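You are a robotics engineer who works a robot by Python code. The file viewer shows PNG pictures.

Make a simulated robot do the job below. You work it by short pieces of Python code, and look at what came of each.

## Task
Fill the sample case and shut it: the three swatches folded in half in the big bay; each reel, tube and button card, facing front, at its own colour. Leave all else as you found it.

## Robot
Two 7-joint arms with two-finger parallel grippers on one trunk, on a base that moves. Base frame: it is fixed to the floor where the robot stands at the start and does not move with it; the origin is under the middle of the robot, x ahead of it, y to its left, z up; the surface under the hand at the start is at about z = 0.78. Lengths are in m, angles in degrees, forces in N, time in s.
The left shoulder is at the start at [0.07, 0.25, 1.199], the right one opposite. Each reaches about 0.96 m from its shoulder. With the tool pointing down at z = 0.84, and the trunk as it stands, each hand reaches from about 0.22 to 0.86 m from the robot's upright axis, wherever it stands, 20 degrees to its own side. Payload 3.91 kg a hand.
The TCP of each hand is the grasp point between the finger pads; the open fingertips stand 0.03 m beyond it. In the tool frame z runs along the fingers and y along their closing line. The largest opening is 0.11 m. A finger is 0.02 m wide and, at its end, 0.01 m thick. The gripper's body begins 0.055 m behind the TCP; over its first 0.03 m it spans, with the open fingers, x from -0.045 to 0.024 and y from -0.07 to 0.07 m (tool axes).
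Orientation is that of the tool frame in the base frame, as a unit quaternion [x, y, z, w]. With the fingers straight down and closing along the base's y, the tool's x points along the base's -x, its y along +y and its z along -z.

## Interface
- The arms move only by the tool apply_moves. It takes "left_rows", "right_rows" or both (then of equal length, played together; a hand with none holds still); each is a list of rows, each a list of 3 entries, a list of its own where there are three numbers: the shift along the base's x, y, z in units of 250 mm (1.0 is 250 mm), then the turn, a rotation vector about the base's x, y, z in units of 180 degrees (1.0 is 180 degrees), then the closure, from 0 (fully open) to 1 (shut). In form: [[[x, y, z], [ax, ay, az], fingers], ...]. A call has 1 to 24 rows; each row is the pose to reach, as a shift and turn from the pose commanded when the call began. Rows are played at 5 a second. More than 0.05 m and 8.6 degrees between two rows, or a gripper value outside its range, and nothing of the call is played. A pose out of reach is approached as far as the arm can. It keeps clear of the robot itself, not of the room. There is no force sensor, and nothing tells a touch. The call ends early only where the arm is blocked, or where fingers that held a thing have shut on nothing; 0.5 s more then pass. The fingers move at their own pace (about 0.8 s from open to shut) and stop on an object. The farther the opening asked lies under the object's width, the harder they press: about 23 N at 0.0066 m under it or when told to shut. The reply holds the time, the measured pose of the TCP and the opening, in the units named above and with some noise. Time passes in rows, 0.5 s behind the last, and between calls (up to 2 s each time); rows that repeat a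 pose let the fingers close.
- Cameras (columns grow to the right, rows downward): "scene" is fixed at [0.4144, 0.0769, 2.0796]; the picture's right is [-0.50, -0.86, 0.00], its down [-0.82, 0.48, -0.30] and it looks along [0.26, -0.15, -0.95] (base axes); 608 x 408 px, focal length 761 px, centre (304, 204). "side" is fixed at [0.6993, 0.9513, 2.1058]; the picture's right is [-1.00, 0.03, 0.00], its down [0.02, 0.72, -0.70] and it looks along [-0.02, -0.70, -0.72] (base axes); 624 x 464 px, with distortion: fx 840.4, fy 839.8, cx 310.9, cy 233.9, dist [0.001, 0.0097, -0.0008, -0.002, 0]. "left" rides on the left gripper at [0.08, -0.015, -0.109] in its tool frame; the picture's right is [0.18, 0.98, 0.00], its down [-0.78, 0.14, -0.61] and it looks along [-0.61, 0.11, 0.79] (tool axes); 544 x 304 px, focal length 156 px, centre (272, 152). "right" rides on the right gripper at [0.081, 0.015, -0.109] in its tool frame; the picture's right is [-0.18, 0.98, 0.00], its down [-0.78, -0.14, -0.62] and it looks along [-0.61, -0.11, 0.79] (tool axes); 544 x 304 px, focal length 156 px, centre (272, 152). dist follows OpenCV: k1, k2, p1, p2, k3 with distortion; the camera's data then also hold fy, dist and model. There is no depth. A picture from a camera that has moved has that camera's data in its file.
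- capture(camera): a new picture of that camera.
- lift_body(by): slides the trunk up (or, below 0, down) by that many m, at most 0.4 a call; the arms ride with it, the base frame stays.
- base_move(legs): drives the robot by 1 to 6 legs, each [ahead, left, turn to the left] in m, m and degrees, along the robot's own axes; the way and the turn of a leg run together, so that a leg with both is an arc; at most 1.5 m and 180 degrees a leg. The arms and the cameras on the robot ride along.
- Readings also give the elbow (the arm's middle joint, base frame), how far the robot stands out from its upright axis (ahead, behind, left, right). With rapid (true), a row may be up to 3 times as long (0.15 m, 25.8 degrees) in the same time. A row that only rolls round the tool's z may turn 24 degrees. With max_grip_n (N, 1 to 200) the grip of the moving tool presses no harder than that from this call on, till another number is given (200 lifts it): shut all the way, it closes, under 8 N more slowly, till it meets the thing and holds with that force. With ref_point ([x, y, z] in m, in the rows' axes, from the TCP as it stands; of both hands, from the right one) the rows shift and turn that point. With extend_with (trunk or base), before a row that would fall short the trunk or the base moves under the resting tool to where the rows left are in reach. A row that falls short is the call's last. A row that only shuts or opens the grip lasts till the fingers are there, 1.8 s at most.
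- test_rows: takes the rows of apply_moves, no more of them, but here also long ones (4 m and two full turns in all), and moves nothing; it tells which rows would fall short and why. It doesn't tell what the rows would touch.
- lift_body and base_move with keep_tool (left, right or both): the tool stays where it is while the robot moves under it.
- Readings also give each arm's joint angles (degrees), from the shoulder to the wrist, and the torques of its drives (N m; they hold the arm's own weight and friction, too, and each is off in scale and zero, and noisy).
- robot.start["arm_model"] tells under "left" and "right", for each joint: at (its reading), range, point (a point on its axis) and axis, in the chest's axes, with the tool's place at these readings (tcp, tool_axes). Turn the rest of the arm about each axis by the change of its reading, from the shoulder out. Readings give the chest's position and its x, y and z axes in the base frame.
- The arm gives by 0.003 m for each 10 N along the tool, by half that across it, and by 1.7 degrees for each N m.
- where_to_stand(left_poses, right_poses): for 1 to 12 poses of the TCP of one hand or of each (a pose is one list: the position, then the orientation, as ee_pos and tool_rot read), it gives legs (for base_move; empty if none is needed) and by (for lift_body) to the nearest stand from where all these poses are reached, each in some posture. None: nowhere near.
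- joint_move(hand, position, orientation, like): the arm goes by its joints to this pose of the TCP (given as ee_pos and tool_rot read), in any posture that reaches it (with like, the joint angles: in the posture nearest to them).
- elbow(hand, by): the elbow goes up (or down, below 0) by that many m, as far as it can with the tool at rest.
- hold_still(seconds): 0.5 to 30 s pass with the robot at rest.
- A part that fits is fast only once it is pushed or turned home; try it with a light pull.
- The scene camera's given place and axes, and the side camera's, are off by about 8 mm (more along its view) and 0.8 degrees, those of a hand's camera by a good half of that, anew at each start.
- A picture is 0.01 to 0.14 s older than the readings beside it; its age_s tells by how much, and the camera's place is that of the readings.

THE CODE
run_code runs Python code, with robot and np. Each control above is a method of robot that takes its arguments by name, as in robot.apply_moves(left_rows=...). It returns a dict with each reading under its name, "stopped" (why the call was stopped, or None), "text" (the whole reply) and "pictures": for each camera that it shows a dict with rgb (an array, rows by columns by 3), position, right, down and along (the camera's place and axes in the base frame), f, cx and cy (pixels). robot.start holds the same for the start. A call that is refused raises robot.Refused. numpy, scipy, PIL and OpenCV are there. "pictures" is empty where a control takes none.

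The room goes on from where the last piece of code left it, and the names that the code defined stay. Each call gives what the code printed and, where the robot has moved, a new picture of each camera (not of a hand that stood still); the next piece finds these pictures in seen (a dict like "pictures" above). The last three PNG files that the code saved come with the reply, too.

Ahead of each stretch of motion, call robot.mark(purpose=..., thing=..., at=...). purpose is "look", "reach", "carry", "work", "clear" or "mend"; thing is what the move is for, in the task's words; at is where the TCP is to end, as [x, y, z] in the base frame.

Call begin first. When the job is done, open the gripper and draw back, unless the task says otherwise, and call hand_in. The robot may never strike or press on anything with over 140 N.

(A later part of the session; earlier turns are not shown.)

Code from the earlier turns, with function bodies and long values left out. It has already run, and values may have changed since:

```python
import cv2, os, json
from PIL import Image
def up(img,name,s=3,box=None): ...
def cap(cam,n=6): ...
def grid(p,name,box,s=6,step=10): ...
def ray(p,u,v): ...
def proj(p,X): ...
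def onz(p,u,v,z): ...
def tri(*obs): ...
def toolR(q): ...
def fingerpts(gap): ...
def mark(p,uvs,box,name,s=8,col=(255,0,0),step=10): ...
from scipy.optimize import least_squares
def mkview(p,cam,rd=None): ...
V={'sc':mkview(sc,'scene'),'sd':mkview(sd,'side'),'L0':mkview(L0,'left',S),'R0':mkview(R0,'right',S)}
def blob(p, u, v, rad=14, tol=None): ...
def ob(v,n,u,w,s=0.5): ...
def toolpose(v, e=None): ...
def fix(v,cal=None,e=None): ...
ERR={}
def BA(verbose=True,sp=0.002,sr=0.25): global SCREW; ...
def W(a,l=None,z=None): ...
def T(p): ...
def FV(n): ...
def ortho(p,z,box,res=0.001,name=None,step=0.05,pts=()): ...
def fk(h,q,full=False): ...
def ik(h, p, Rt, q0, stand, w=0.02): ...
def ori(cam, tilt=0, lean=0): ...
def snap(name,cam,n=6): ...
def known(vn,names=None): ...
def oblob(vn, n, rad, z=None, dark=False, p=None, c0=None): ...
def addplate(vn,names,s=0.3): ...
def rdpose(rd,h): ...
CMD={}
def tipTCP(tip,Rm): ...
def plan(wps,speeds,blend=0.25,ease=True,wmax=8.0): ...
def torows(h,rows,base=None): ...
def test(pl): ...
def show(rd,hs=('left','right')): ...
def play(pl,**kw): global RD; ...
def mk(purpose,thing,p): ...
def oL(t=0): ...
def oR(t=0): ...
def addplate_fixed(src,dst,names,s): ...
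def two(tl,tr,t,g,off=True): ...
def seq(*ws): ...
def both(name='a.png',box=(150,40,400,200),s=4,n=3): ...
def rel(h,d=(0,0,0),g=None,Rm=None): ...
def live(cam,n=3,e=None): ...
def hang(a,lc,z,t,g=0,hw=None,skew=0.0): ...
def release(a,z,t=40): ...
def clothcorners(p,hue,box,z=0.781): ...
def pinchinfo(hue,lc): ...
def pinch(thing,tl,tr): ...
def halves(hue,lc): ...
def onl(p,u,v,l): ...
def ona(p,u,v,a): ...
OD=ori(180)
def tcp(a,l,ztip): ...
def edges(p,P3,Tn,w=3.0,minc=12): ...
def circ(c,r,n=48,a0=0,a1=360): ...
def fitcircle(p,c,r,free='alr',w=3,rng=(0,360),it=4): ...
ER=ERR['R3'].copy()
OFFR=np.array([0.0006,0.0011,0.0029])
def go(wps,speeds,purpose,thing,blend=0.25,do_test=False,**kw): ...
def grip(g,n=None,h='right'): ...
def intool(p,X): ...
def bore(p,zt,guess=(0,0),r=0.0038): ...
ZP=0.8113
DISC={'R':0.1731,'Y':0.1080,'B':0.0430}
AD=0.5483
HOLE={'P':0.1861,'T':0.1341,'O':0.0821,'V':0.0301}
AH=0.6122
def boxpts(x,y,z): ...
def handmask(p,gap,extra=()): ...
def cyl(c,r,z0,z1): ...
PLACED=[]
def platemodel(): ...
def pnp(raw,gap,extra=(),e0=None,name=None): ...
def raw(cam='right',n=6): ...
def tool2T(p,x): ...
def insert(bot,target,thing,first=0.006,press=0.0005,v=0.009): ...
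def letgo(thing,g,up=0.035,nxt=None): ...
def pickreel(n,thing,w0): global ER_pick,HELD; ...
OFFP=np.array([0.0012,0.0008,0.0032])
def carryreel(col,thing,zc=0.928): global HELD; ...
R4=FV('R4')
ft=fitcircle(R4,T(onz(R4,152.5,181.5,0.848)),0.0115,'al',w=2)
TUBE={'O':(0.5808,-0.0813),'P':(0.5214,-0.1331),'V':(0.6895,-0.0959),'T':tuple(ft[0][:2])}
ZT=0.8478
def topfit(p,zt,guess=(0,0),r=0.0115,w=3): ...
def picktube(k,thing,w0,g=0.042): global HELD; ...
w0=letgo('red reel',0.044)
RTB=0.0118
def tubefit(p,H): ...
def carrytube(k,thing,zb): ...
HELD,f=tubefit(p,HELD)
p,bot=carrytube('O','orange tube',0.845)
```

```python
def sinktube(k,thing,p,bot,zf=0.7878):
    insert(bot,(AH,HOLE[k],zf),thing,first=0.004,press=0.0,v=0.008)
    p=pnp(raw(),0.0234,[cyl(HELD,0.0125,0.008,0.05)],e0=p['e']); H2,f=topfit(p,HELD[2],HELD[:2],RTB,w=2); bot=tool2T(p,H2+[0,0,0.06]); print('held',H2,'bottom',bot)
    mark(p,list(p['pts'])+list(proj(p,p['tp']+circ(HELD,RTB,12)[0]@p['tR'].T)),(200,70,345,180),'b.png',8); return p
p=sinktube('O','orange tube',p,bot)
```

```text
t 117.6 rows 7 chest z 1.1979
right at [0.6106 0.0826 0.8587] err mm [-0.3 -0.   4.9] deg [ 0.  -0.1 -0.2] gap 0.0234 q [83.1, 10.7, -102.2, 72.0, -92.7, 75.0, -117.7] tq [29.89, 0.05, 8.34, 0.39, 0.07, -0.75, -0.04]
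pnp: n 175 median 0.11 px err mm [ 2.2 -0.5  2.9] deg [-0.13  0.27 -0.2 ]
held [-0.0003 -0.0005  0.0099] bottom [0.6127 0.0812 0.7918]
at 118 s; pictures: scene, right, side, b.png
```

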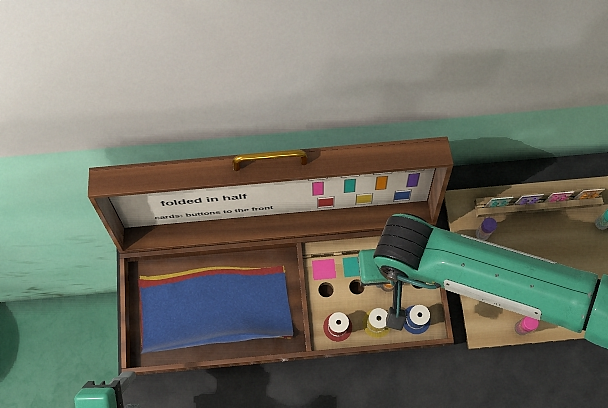

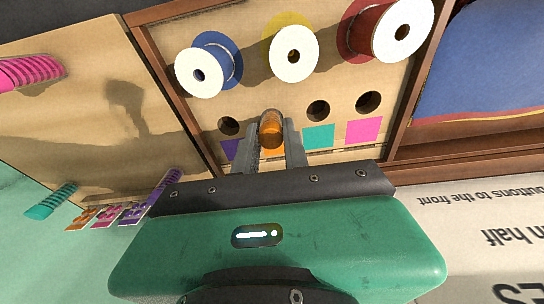

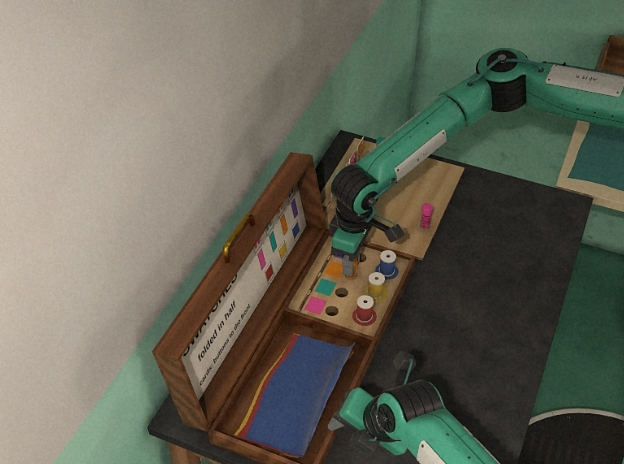

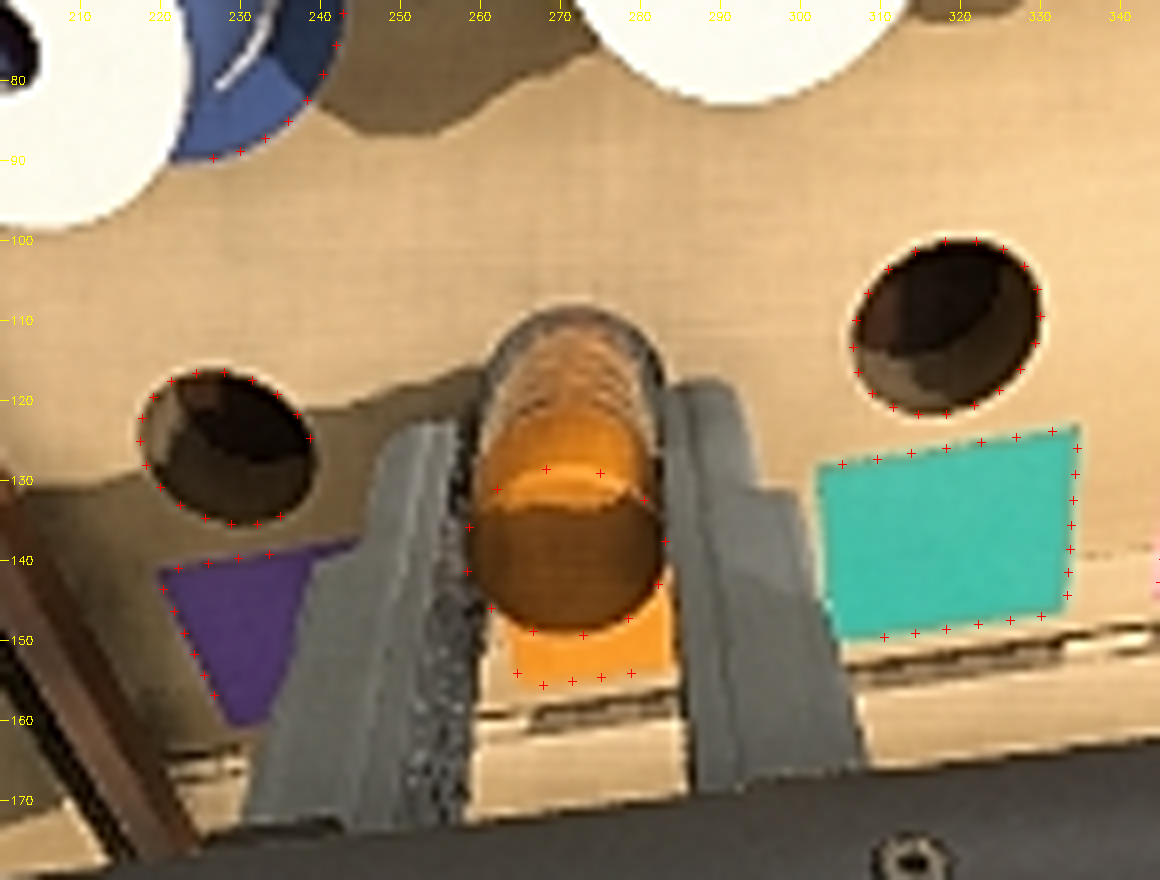

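```python
CMD_=CMD['right'][0].copy()
mk('clear','orange tube',CMD_); play({'right':[rel('right',(0,0,0.003),g=0.035)]}); w0=(CMD['right'][0]+[0,0,0.035],OD,0.035)
PLACED.append(cyl((AH,HOLE['O']),0.0135,ZP,0.853))
p=picktube('P','pink tube',w0)
if p: HELD,f=tubefit(p,HELD); print(HELD,f)
```

```text
t 118.4 rows 1 chest z 1.1976
right at [0.6105 0.0835 0.8574] err mm [-0.3  0.8  0.6] deg [-0.1 -0.1 -0.2] gap 0.0356 q [83.1, 10.6, -102.2, 72.0, -92.7, 75.0, -117.5] tq [37.23, 1.61, 12.05, 0.27, 0.1, -0.31, -0.06]
t 121.2 rows 12 chest z 1.1973
right at [ 0.5199 -0.134   0.8559] err mm [-0.9  0.2  1. ] deg [-0.1  0.1 -0.2] gap 0.0422 q [85.6, 43.4, -107.0, 103.0, -98.1, 71.4, -118.6] tq [30.24, 3.33, 12.3, 1.67, -0.04, -0.19, -0.04]
(array([ 0.5224, -0.1339,  0.8478,  0.0115]), 0.24438315905343283, 58) in tool [-0.0016  0.0004  0.0104]
t 123.2 rows 1 chest z 1.1973
right at [ 0.5201 -0.1339  0.8563] err mm [-0.7  0.3  1.4] deg [-0.1 -0.  -0.2] gap 0.0234 q [85.6, 43.5, -106.8, 103.1, -98.1, 71.5, -118.6] tq [30.53, 3.04, 12.31, 2.0, 0.01, -0.12, -0.04]
held [-0.0015 -0.0005  0.0104] (array([ 0.5224, -0.1349,  0.8484,  0.0115]), 0.1911835201922404, 59)
[-0.0013 -0.0004  0.0104] 0.19414896286955366
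at 123 s; pictures: scene, right, side, a.png
```

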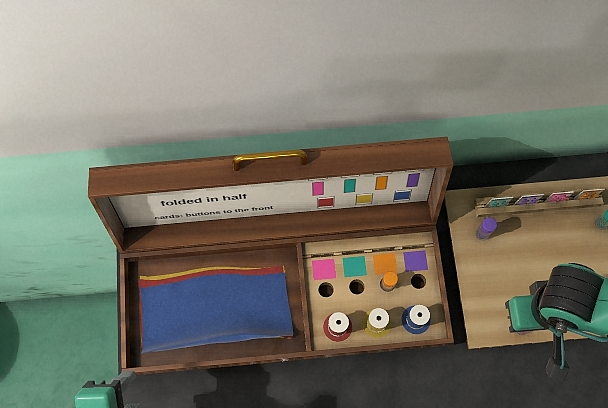

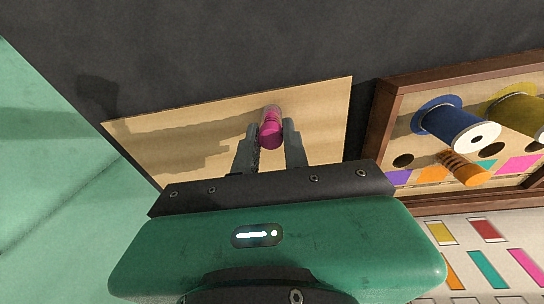

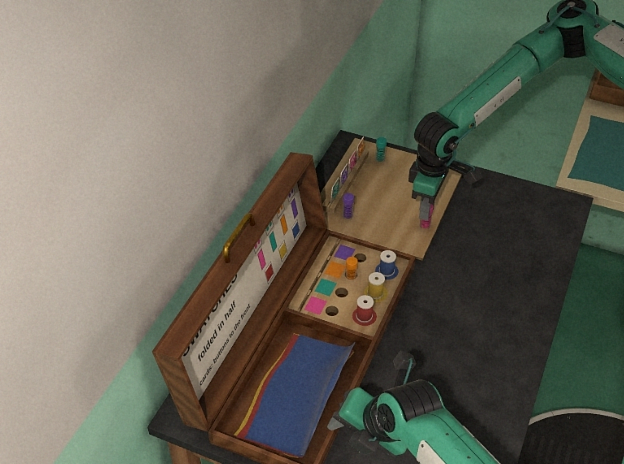

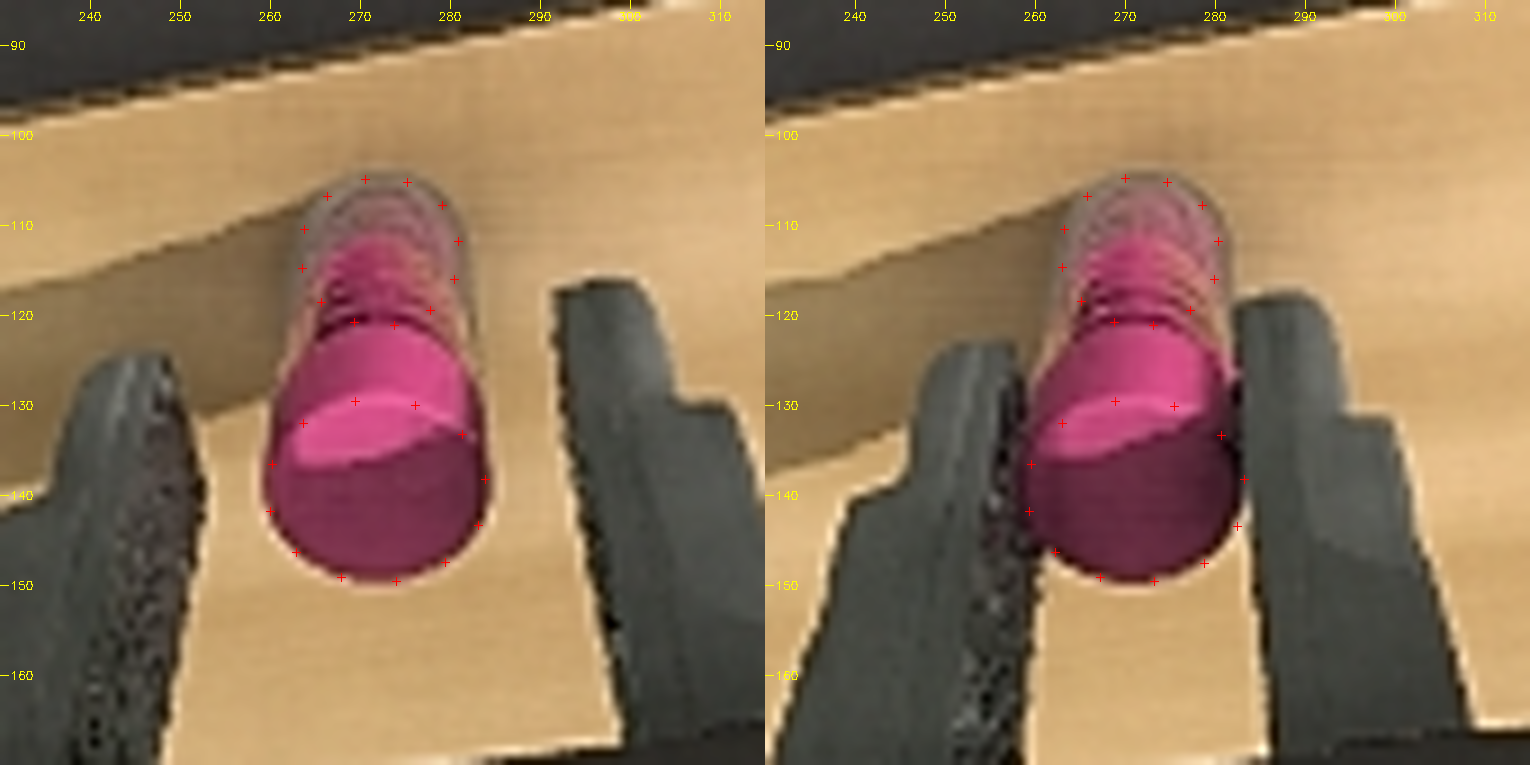

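```python
def dotube(k,thing,zb):
    p,bot=carrytube(k,thing,zb)
    if np.linalg.norm(np.array([AH,HOLE[k]])-bot[:2])>0.003 or len(p['pts'])<60: print('check first'); return p,bot
    return sinktube(k,thing,p,bot,0.7915),bot
p,bot=dotube('P','pink tube',0.875)
```

```text
t 126.9 rows 17 chest z 1.1972
right at [0.61   0.1867 0.8874] err mm [0.4 1.  0.9] deg [-0.   0.2 -0.2] gap 0.0234 q [84.3, -3.0, -100.3, 59.9, -90.0, 78.4, -116.6] tq [36.78, 0.8, 11.04, 0.3, 0.17, -0.27, 0.0]
pnp: n 156 median 0.11 px err mm [ 2.5 -0.6  2.9] deg [-0.13  0.06 -0.21]
held [-0.0013 -0.0004  0.0104] 0.20445842564554834 bottom [0.613  0.1853 0.8203] to hole mm [-0.8  0.8]
t 128.4 rows 6 chest z 1.1972
right at [0.6084 0.1872 0.8583] err mm [-0.5  0.7  0.5] deg [-0.   0.2 -0.2] gap 0.0234 q [82.0, -3.7, -101.5, 58.4, -91.2, 76.5, -117.1] tq [37.11, 0.12, 10.62, -0.16, 0.03, -0.18, 0.02]
pnp: n 140 median 0.12 px err mm [ 2.5 -0.6  2.9] deg [-0.13 -0.   -0.21]
held [-0.0011 -0.0008  0.0104] bottom [0.6114 0.1852 0.7911]
at 128 s; pictures: scene, right, side, a.png, b.png
```

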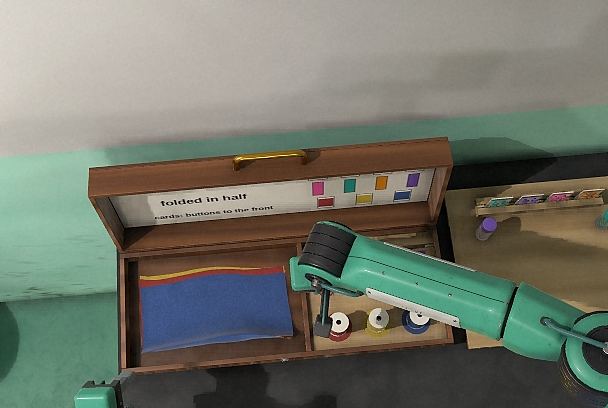

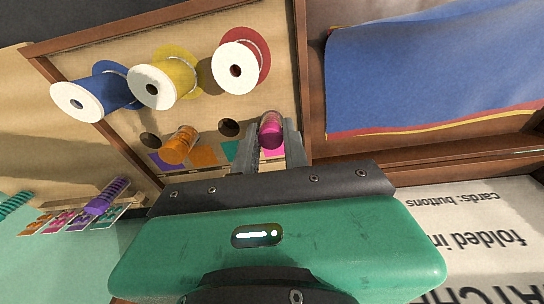

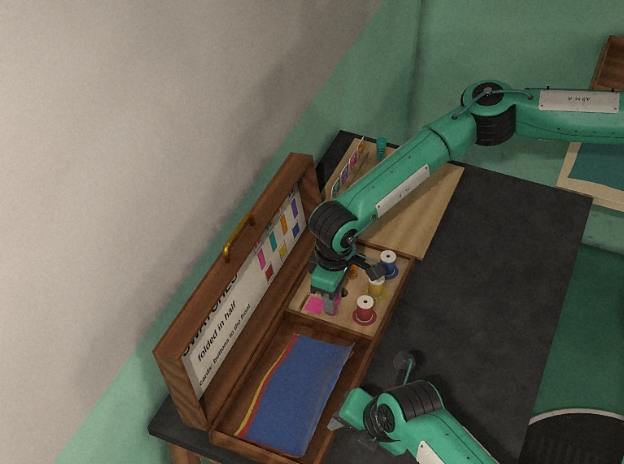

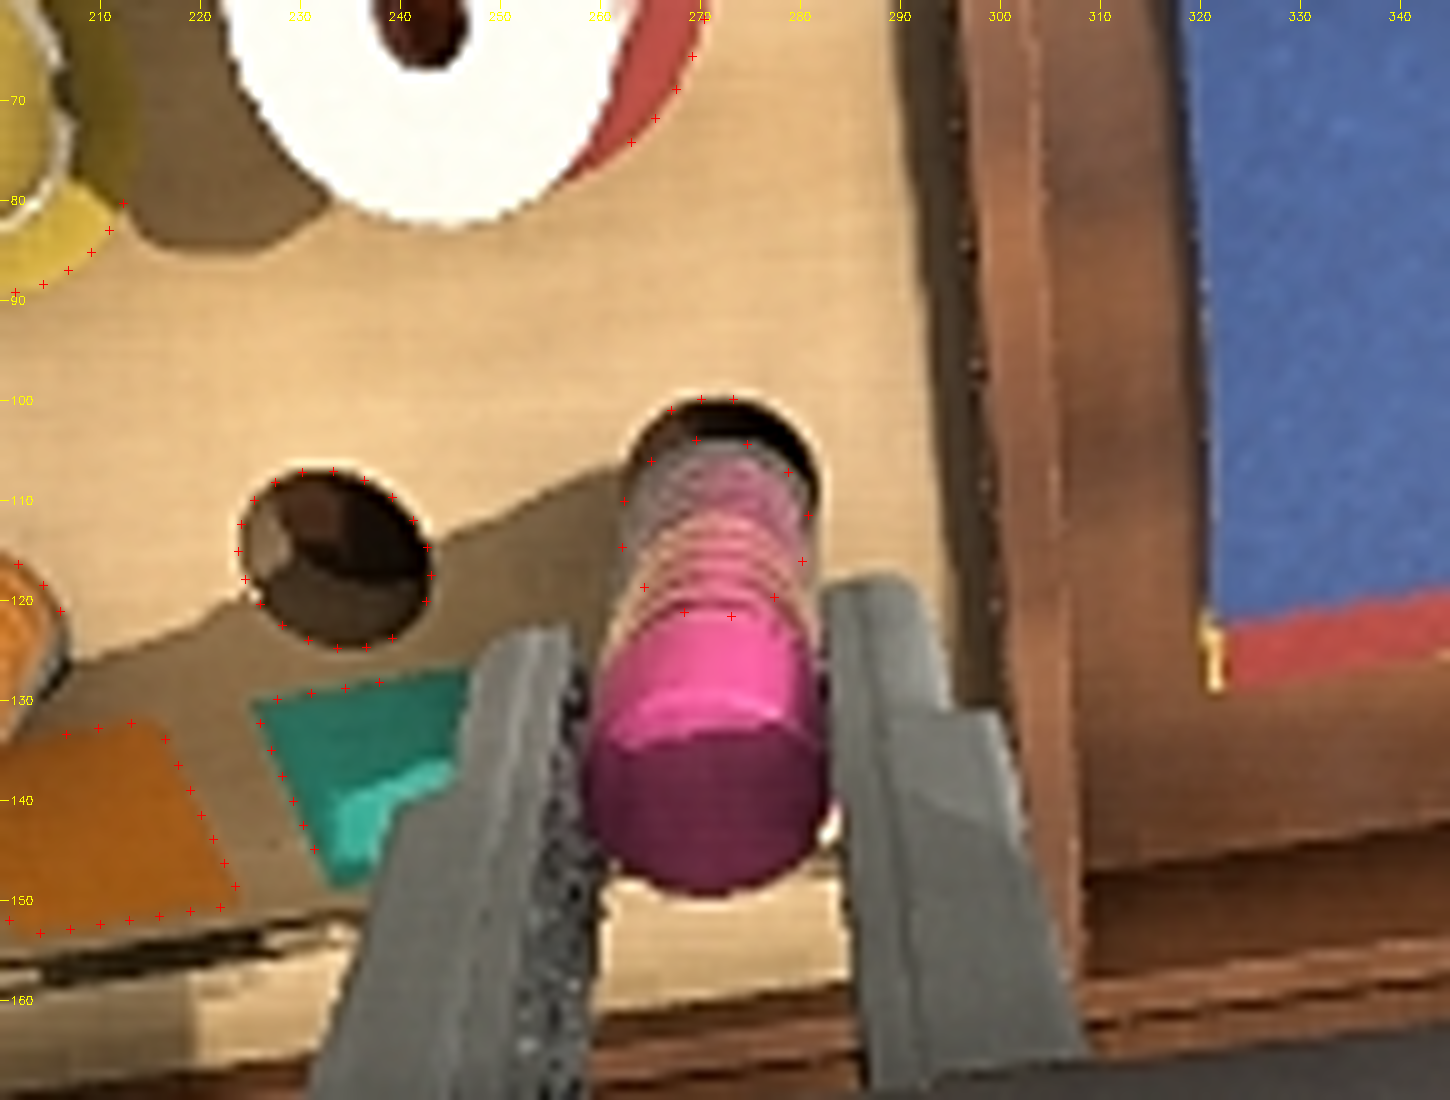

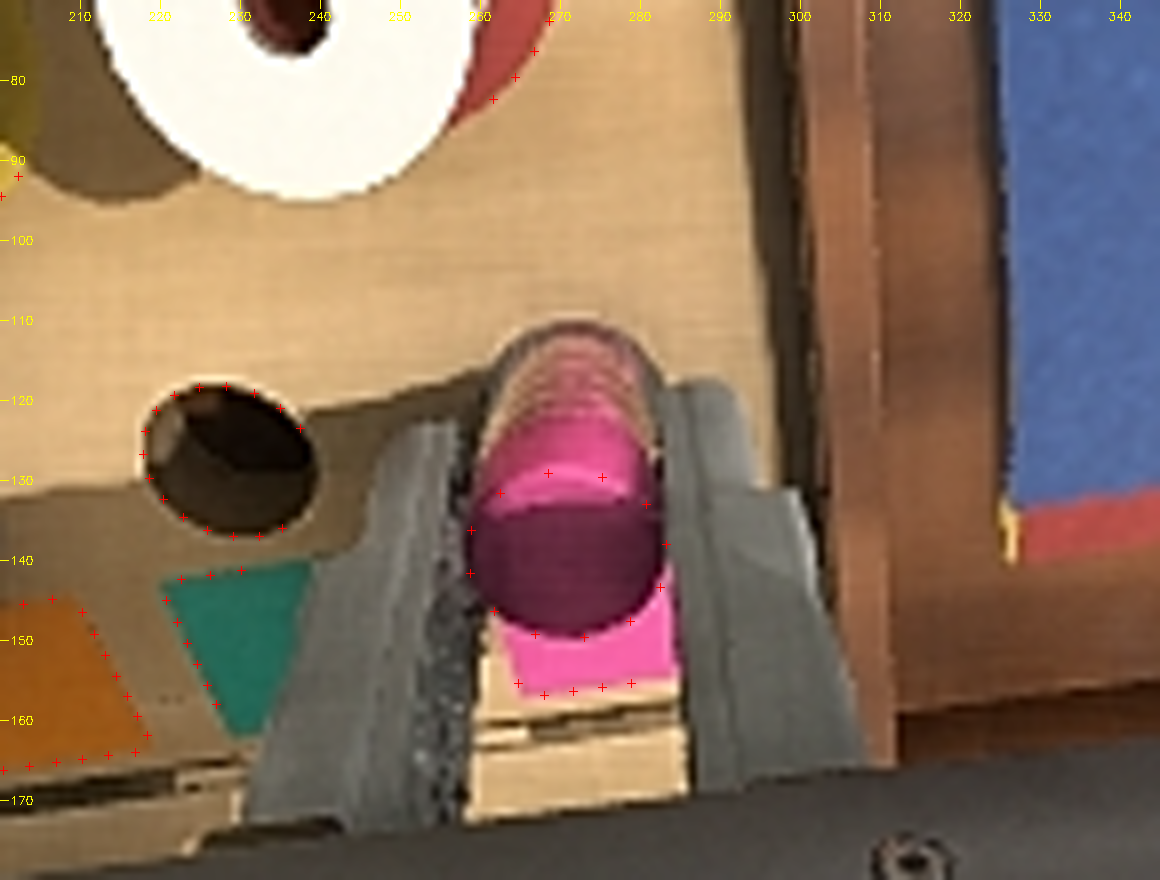

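```python
TUBE['V']=(0.6893,-0.0955); TUBE['T']=(0.6888,-0.3055)
def picktube(k,thing,w0,via,g=0.042):
    global HELD
    c=TUBE[k]
    go([w0]+[(np.array(v),OD,g) for v in via]+[(tcp(c[0],c[1],0.866)-OFFR,OD,g),(tcp(c[0],c[1],ZT-0.02)-OFFR,OD,g)],[0.025,0.035]+[0.043]*(len(via)-1)+[0.03,0.018],'reach',thing)
    p0=live('right',6,ER); f=fitcircle(p0,[c[0],c[1],ZT],RTB,'al',w=4); t=intool(p0,f[0][:3]); print(f,'in tool',t)
    a=mark(p0,proj(p0,W(np.vstack([circ(f[0][:3],RTB,12)[0],circ(f[0][:3]-[0,0,0.06],RTB,12)[0]]))),(230,85,315,170),'a.png',7)
    if abs(t[1])>0.004 or abs(t[0])>0.004: print('off'); return None
    grip(0.0,8); p=live('right',6,ER); HELD,f=tubefit(p,np.array([t[0],-0.0004,t[2]])); print('held',HELD,f)
    b=mark(p,proj(p,p['tp']+np.vstack([circ(HELD,RTB,12)[0],circ(HELD+[0,0,0.06],RTB,12)[0]])@p['tR'].T),(230,85,315,170),'a.png',7)
    Image.fromarray(np.hstack([a,b])).save('a.png'); return p
w0=letgo('pink tube',0.035); PLACED.append(cyl((AH,HOLE['P']),0.0135,ZP,0.853))
p=picktube('V','purple tube',w0,[(0.612,0.145,0.915),(0.635,-0.045,0.915),(0.68,-0.09,0.91)])
```

```text
t 129.0 rows 1 chest z 1.1972
right at [0.6085 0.1873 0.8581] err mm [-0.5  0.8  0.3] deg [-0.2  0.2 -0.2] gap 0.0353 q [81.9, -3.7, -101.5, 58.2, -91.1, 76.5, -117.1] tq [37.14, 0.13, 11.15, 0.31, 0.15, -0.23, -0.01]
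t 132.2 rows 14 chest z 1.1998
right at [ 0.6887 -0.0962  0.8555] err mm [-0.   0.4  0.6] deg [-0.3  0.2 -0.2] gap 0.0422 q [82.5, 23.4, -101.1, 63.1, -90.0, 74.6, -139.6] tq [38.06, 2.25, 10.39, 0.44, 0.05, -0.31, 0.04]
(array([ 0.6889, -0.0949,  0.8478,  0.0118]), 0.19386139258012264, 57) in tool [0.0005 0.0019 0.0098]
t 134.0 rows 1 chest z 1.1998
right at [ 0.6885 -0.0962  0.8558] err mm [-0.2  0.4  0.9] deg [-0.3  0.2 -0.2] gap 0.0234 q [82.6, 23.4, -101.1, 63.2, -90.1, 74.5, -139.6] tq [38.48, 2.73, 10.89, -0.72, 0.09, -0.18, -0.01]
held [ 0.0001 -0.      0.0098] 0.23754436254327285
at 134 s; pictures: scene, right, side, a.png
```

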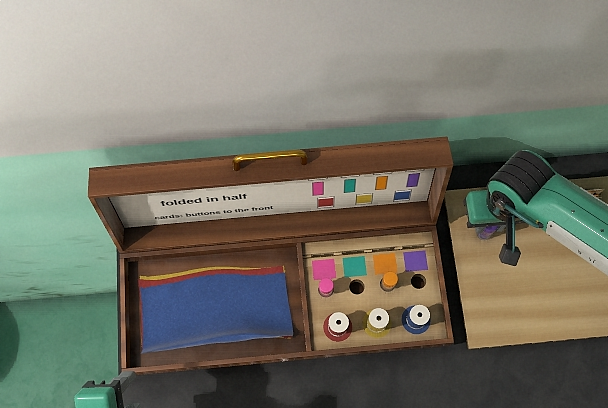

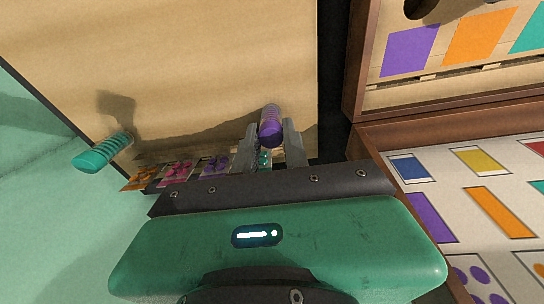

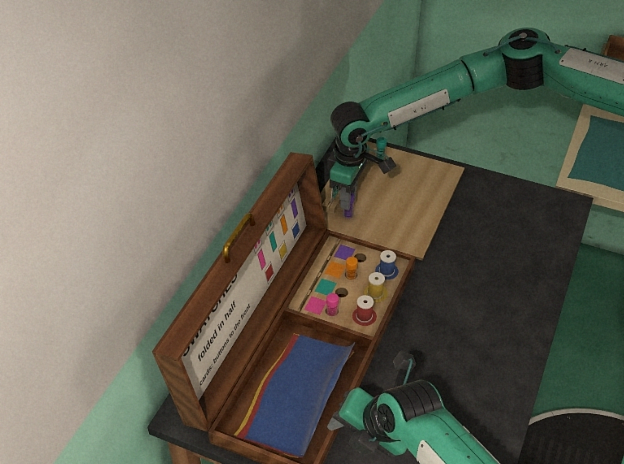

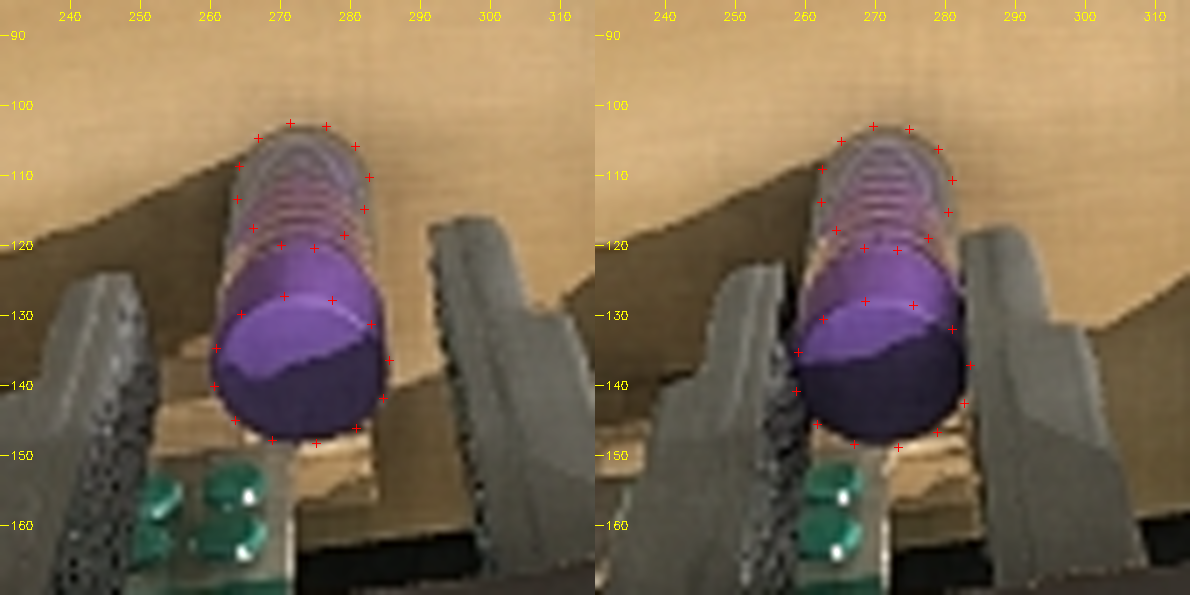

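```python
V['R5']=raw(n=8)
HELD=np.array([0.0004,-0.0003,0.0102])
p,bot=dotube('V','purple tube',0.845)
```

```text
t 136.3 rows 9 chest z 1.1994
right at [0.6104 0.0307 0.8874] err mm [-1.   1.1  1.1] deg [ 0.   0.  -0.2] gap 0.0234 q [85.9, 17.9, -101.9, 78.4, -91.4, 76.2, -119.0] tq [36.68, 1.54, 12.6, -0.25, 0.07, -0.26, -0.06]
pnp: n 129 median 0.12 px err mm [ 2.1 -0.5  2.5] deg [-0.02  0.25 -0.18]
held [-0.     -0.0001  0.0102] 0.1963498184529026 bottom [0.6119 0.0295 0.82  ] to hole mm [0.3 0.6]
t 137.9 rows 6 chest z 1.1995
right at [0.6106 0.0315 0.8592] err mm [-1.1  1.3  1.4] deg [ 0.   0.  -0.2] gap 0.0234 q [83.6, 17.2, -102.8, 76.7, -92.8, 74.2, -119.4] tq [35.44, 0.82, 11.18, 0.36, 0.14, -0.25, 0.04]
pnp: n 104 median 0.21 px err mm [ 6.3 -0.8 -0.5] deg [1.21 4.11 0.78]
held [ 0.0005 -0.0003  0.0102] bottom [0.6109 0.0314 0.7892]
at 138 s; pictures: scene, right, side, a.png, b.png
```

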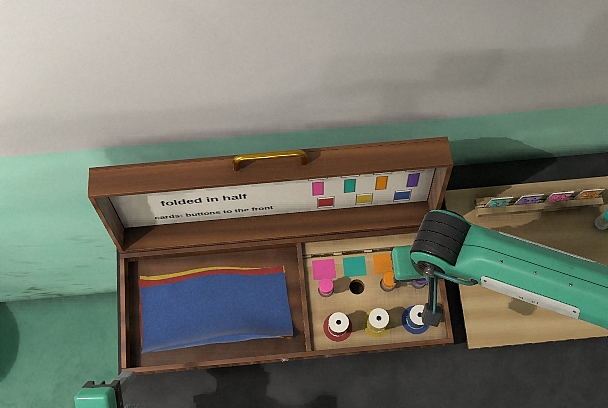

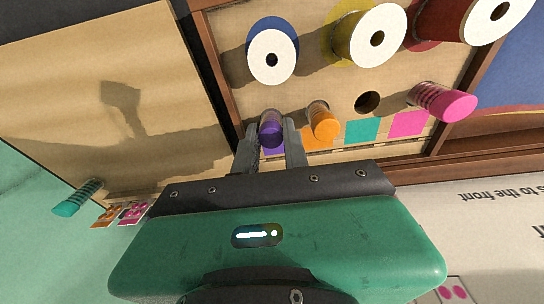

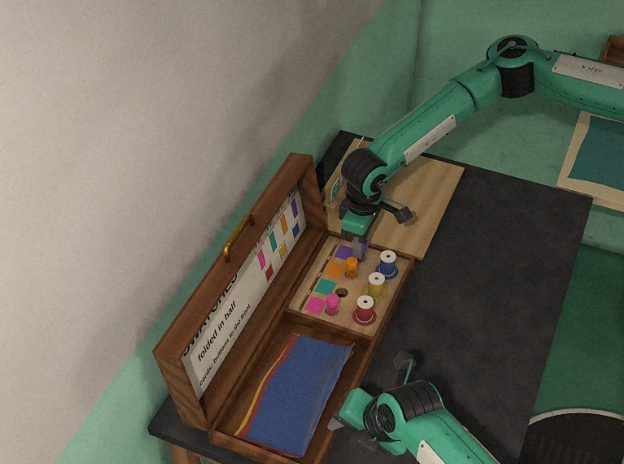

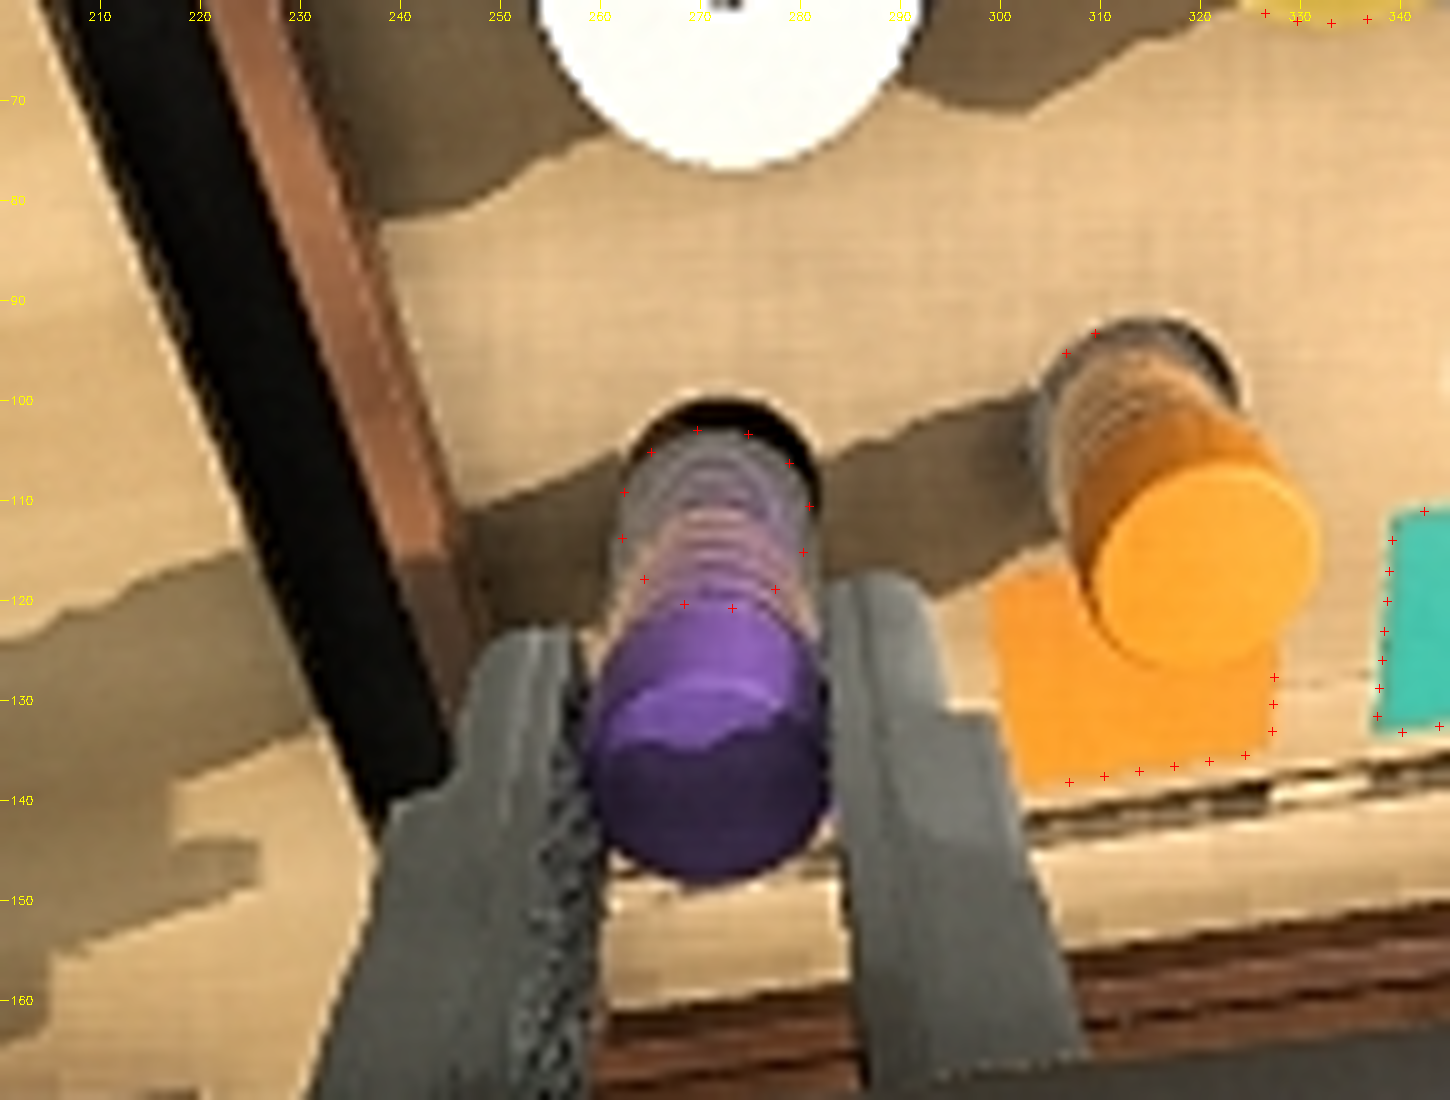

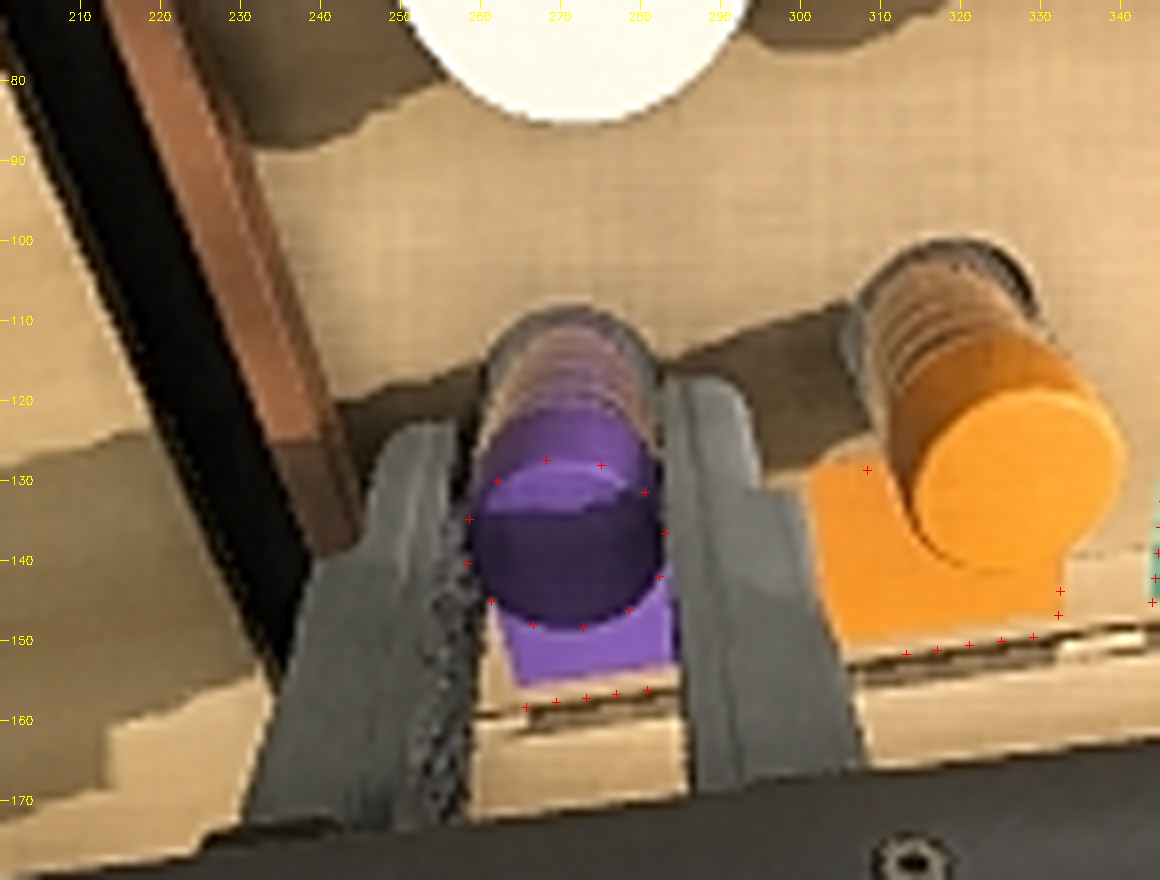

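```python
EP=np.r_[W([0.0023,-0.0005,0.0027]),np.radians(W([-0.1,0.12,-0.2]))]
def pnp(raw,gap,extra=(),e0=None,ws=(2.2,1.6,1.2,1.2)):
    e=np.array(EP if e0 is None else e0,float); P3,Tn=platemodel(); p=fix(raw,None,e); m=handmask(p,gap,extra)
    for Q in PLACED:
        Qw=W(Q)
        if (((Qw-p['position'])@p['along'])>0.02).all(): cv2.fillConvexPoly(m,cv2.convexHull(np.round(proj(p,Qw)).astype(np.int32)),1)
    prior=e.copy()
    for w in ws:
        p=fix(raw,None,e); q,n,ok=edges(p,P3,Tn,w,minc=15); qi=np.clip(np.round(q).astype(int),0,[543,303]); ok&=m[qi[:,1],qi[:,0]]==0
        ok&=((W(P3)-p['position'])@p['along'])>0.03
        def f(x): return ((proj(fix(raw,None,x),W(P3))-q)*n).sum(1)[ok]
        def g(x):
            r=f(x); return np.r_[np.sign(r)*0.3*np.sqrt(np.log1p((r/0.3)**2)),(x[:3]-prior[:3])/0.003*0.4,(x[3:]-prior[3:])/np.radians(0.25)*0.4]
        s=least_squares(g,e,x_scale=0.001); e=s.x
    p=fix(raw,None,e); r=f(e)
    print('pnp: n',ok.sum(),'median %.2f px'%np.median(np.abs(r)),'err mm',np.round(T(e[:3])*1000,1),'deg',np.round(np.degrees(T(e[3:])),2))
    p['e']=e; p['pts']=proj(p,W(P3[ok])); return p
p=pnp(raw(),0.0234,[cyl(HELD,0.0125,0.008,0.05)]); print(tool2T(p,HELD+[0,0,0.06]))
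w0=letgo('purple tube',0.035); PLACED.append(cyl((AH,HOLE['V']),0.0135,ZP,0.853))
p=picktube('T','teal tube',w0,[(0.617,-0.01,0.915),(0.678,-0.275,0.912)])
```

```text
pnp: n 122 median 0.14 px err mm [ 2.2 -0.6  2.6] deg [-0.09  0.19 -0.14]
[0.6118 0.0301 0.7921]
t 138.5 rows 1 chest z 1.1994
right at [0.6118 0.0315 0.8581] err mm [0.1 1.3 0.3] deg [-0.1  0.1 -0.2] gap 0.0353 q [83.5, 17.0, -102.8, 76.4, -92.8, 74.3, -119.6] tq [36.64, 2.76, 12.13, 0.31, -0.1, -0.3, 0.01]
t 142.5 rows 15 chest z 1.2011
right at [ 0.6873 -0.3056  0.856 ] err mm [-0.9  1.   1.1] deg [-0.2 -0.  -0. ] gap 0.0422 q [81.7, 40.0, -99.8, 60.5, -88.4, 73.6, -159.2] tq [35.94, 5.36, 10.2, -0.46, 0.04, -0.27, 0.04]
(array([ 0.6899, -0.3053,  0.8478,  0.0118]), 0.2346738242888143, 57) in tool [-0.0017  0.001   0.0103]
t 144.8 rows 1 chest z 1.1995
right at [ 0.6877 -0.3054  0.8559] err mm [-0.5  1.2  1. ] deg [-0.1 -0.  -0. ] gap 0.0234 q [82.8, 39.8, -101.9, 60.5, -86.8, 72.8, -159.4] tq [35.58, 4.38, 10.8, 0.12, 0.08, -0.12, -0.01]
held [-0.0016  0.0001  0.0103] 0.18472696882169123
at 145 s; pictures: scene, right, side, a.png
```

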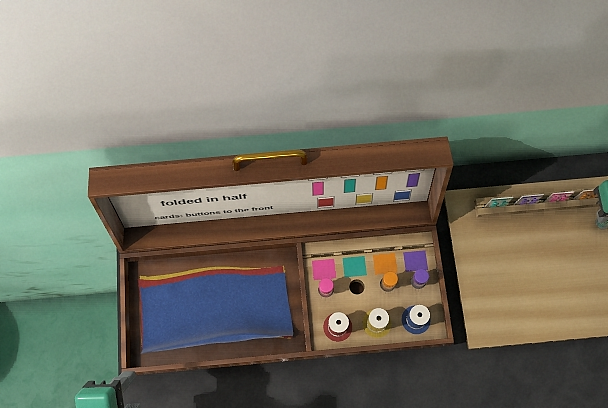

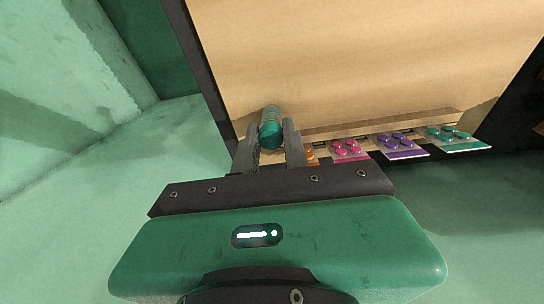

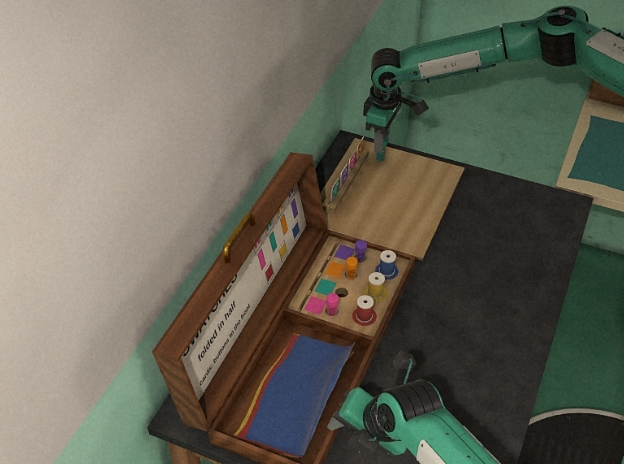

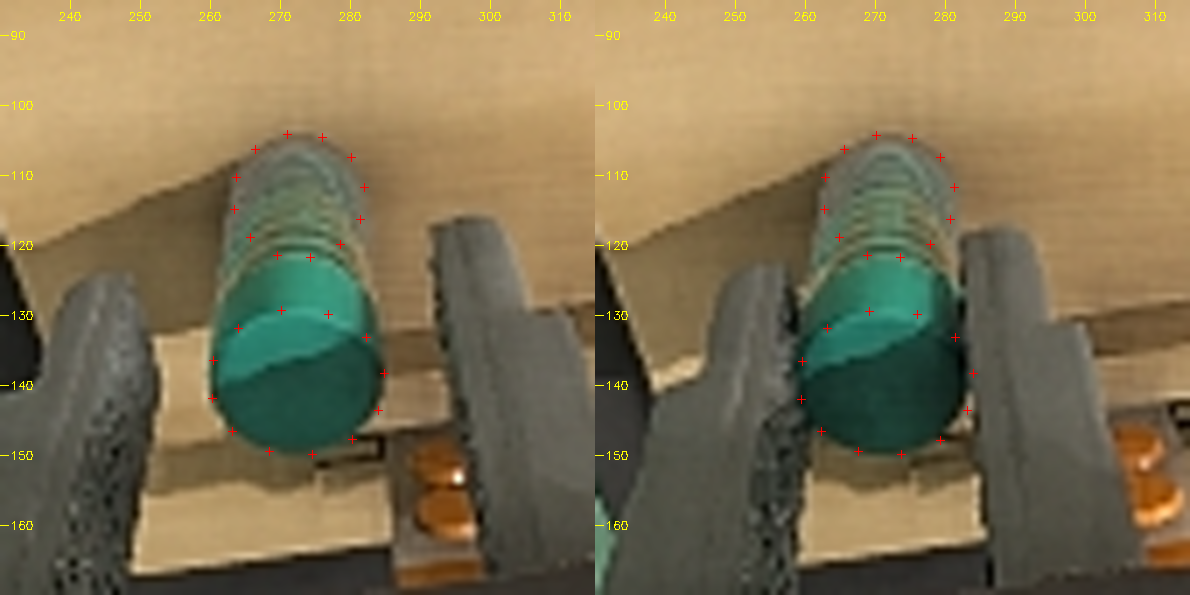

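```python
V['R6']=raw(n=8)
p,bot=dotube('T','teal tube',0.878)
grid(V['R6'],'c.png',(280,95,500,180),8)
```

```text
t 149.2 rows 20 chest z 1.2002
right at [0.6082 0.1341 0.8862] err mm [-1.1  0.9 -0.2] deg [-0.   0.1 -0. ] gap 0.0234 q [85.2, 4.5, -101.9, 68.0, -90.0, 76.8, -116.1] tq [36.51, 1.01, 11.52, 0.14, 0.06, -0.25, -0.02]
pnp: n 94 median 0.10 px err mm [ 2.5 -0.4  2.8] deg [-0.18  0.14 -0.24]
held [-0.0014 -0.0005  0.0103] 0.25593156381611676 bottom [0.6114 0.1327 0.8191] to hole mm [0.8 1.4]
t 150.7 rows 6 chest z 1.2002
right at [0.6093 0.1359 0.8596] err mm [-0.9  1.4  0.8] deg [-0.   0.1 -0. ] gap 0.0234 q [83.0, 3.6, -102.8, 65.9, -91.1, 75.0, -116.8] tq [36.08, 0.83, 10.98, 0.02, 0.04, -0.29, -0.01]
pnp: n 91 median 0.11 px err mm [ 2.6 -0.4  2.8] deg [-0.19  0.14 -0.24]
held [-0.0014 -0.0006  0.0103] bottom [0.6123 0.1341 0.7924]
at 151 s; pictures: scene, right, side, a.png, b.png, c.png
```

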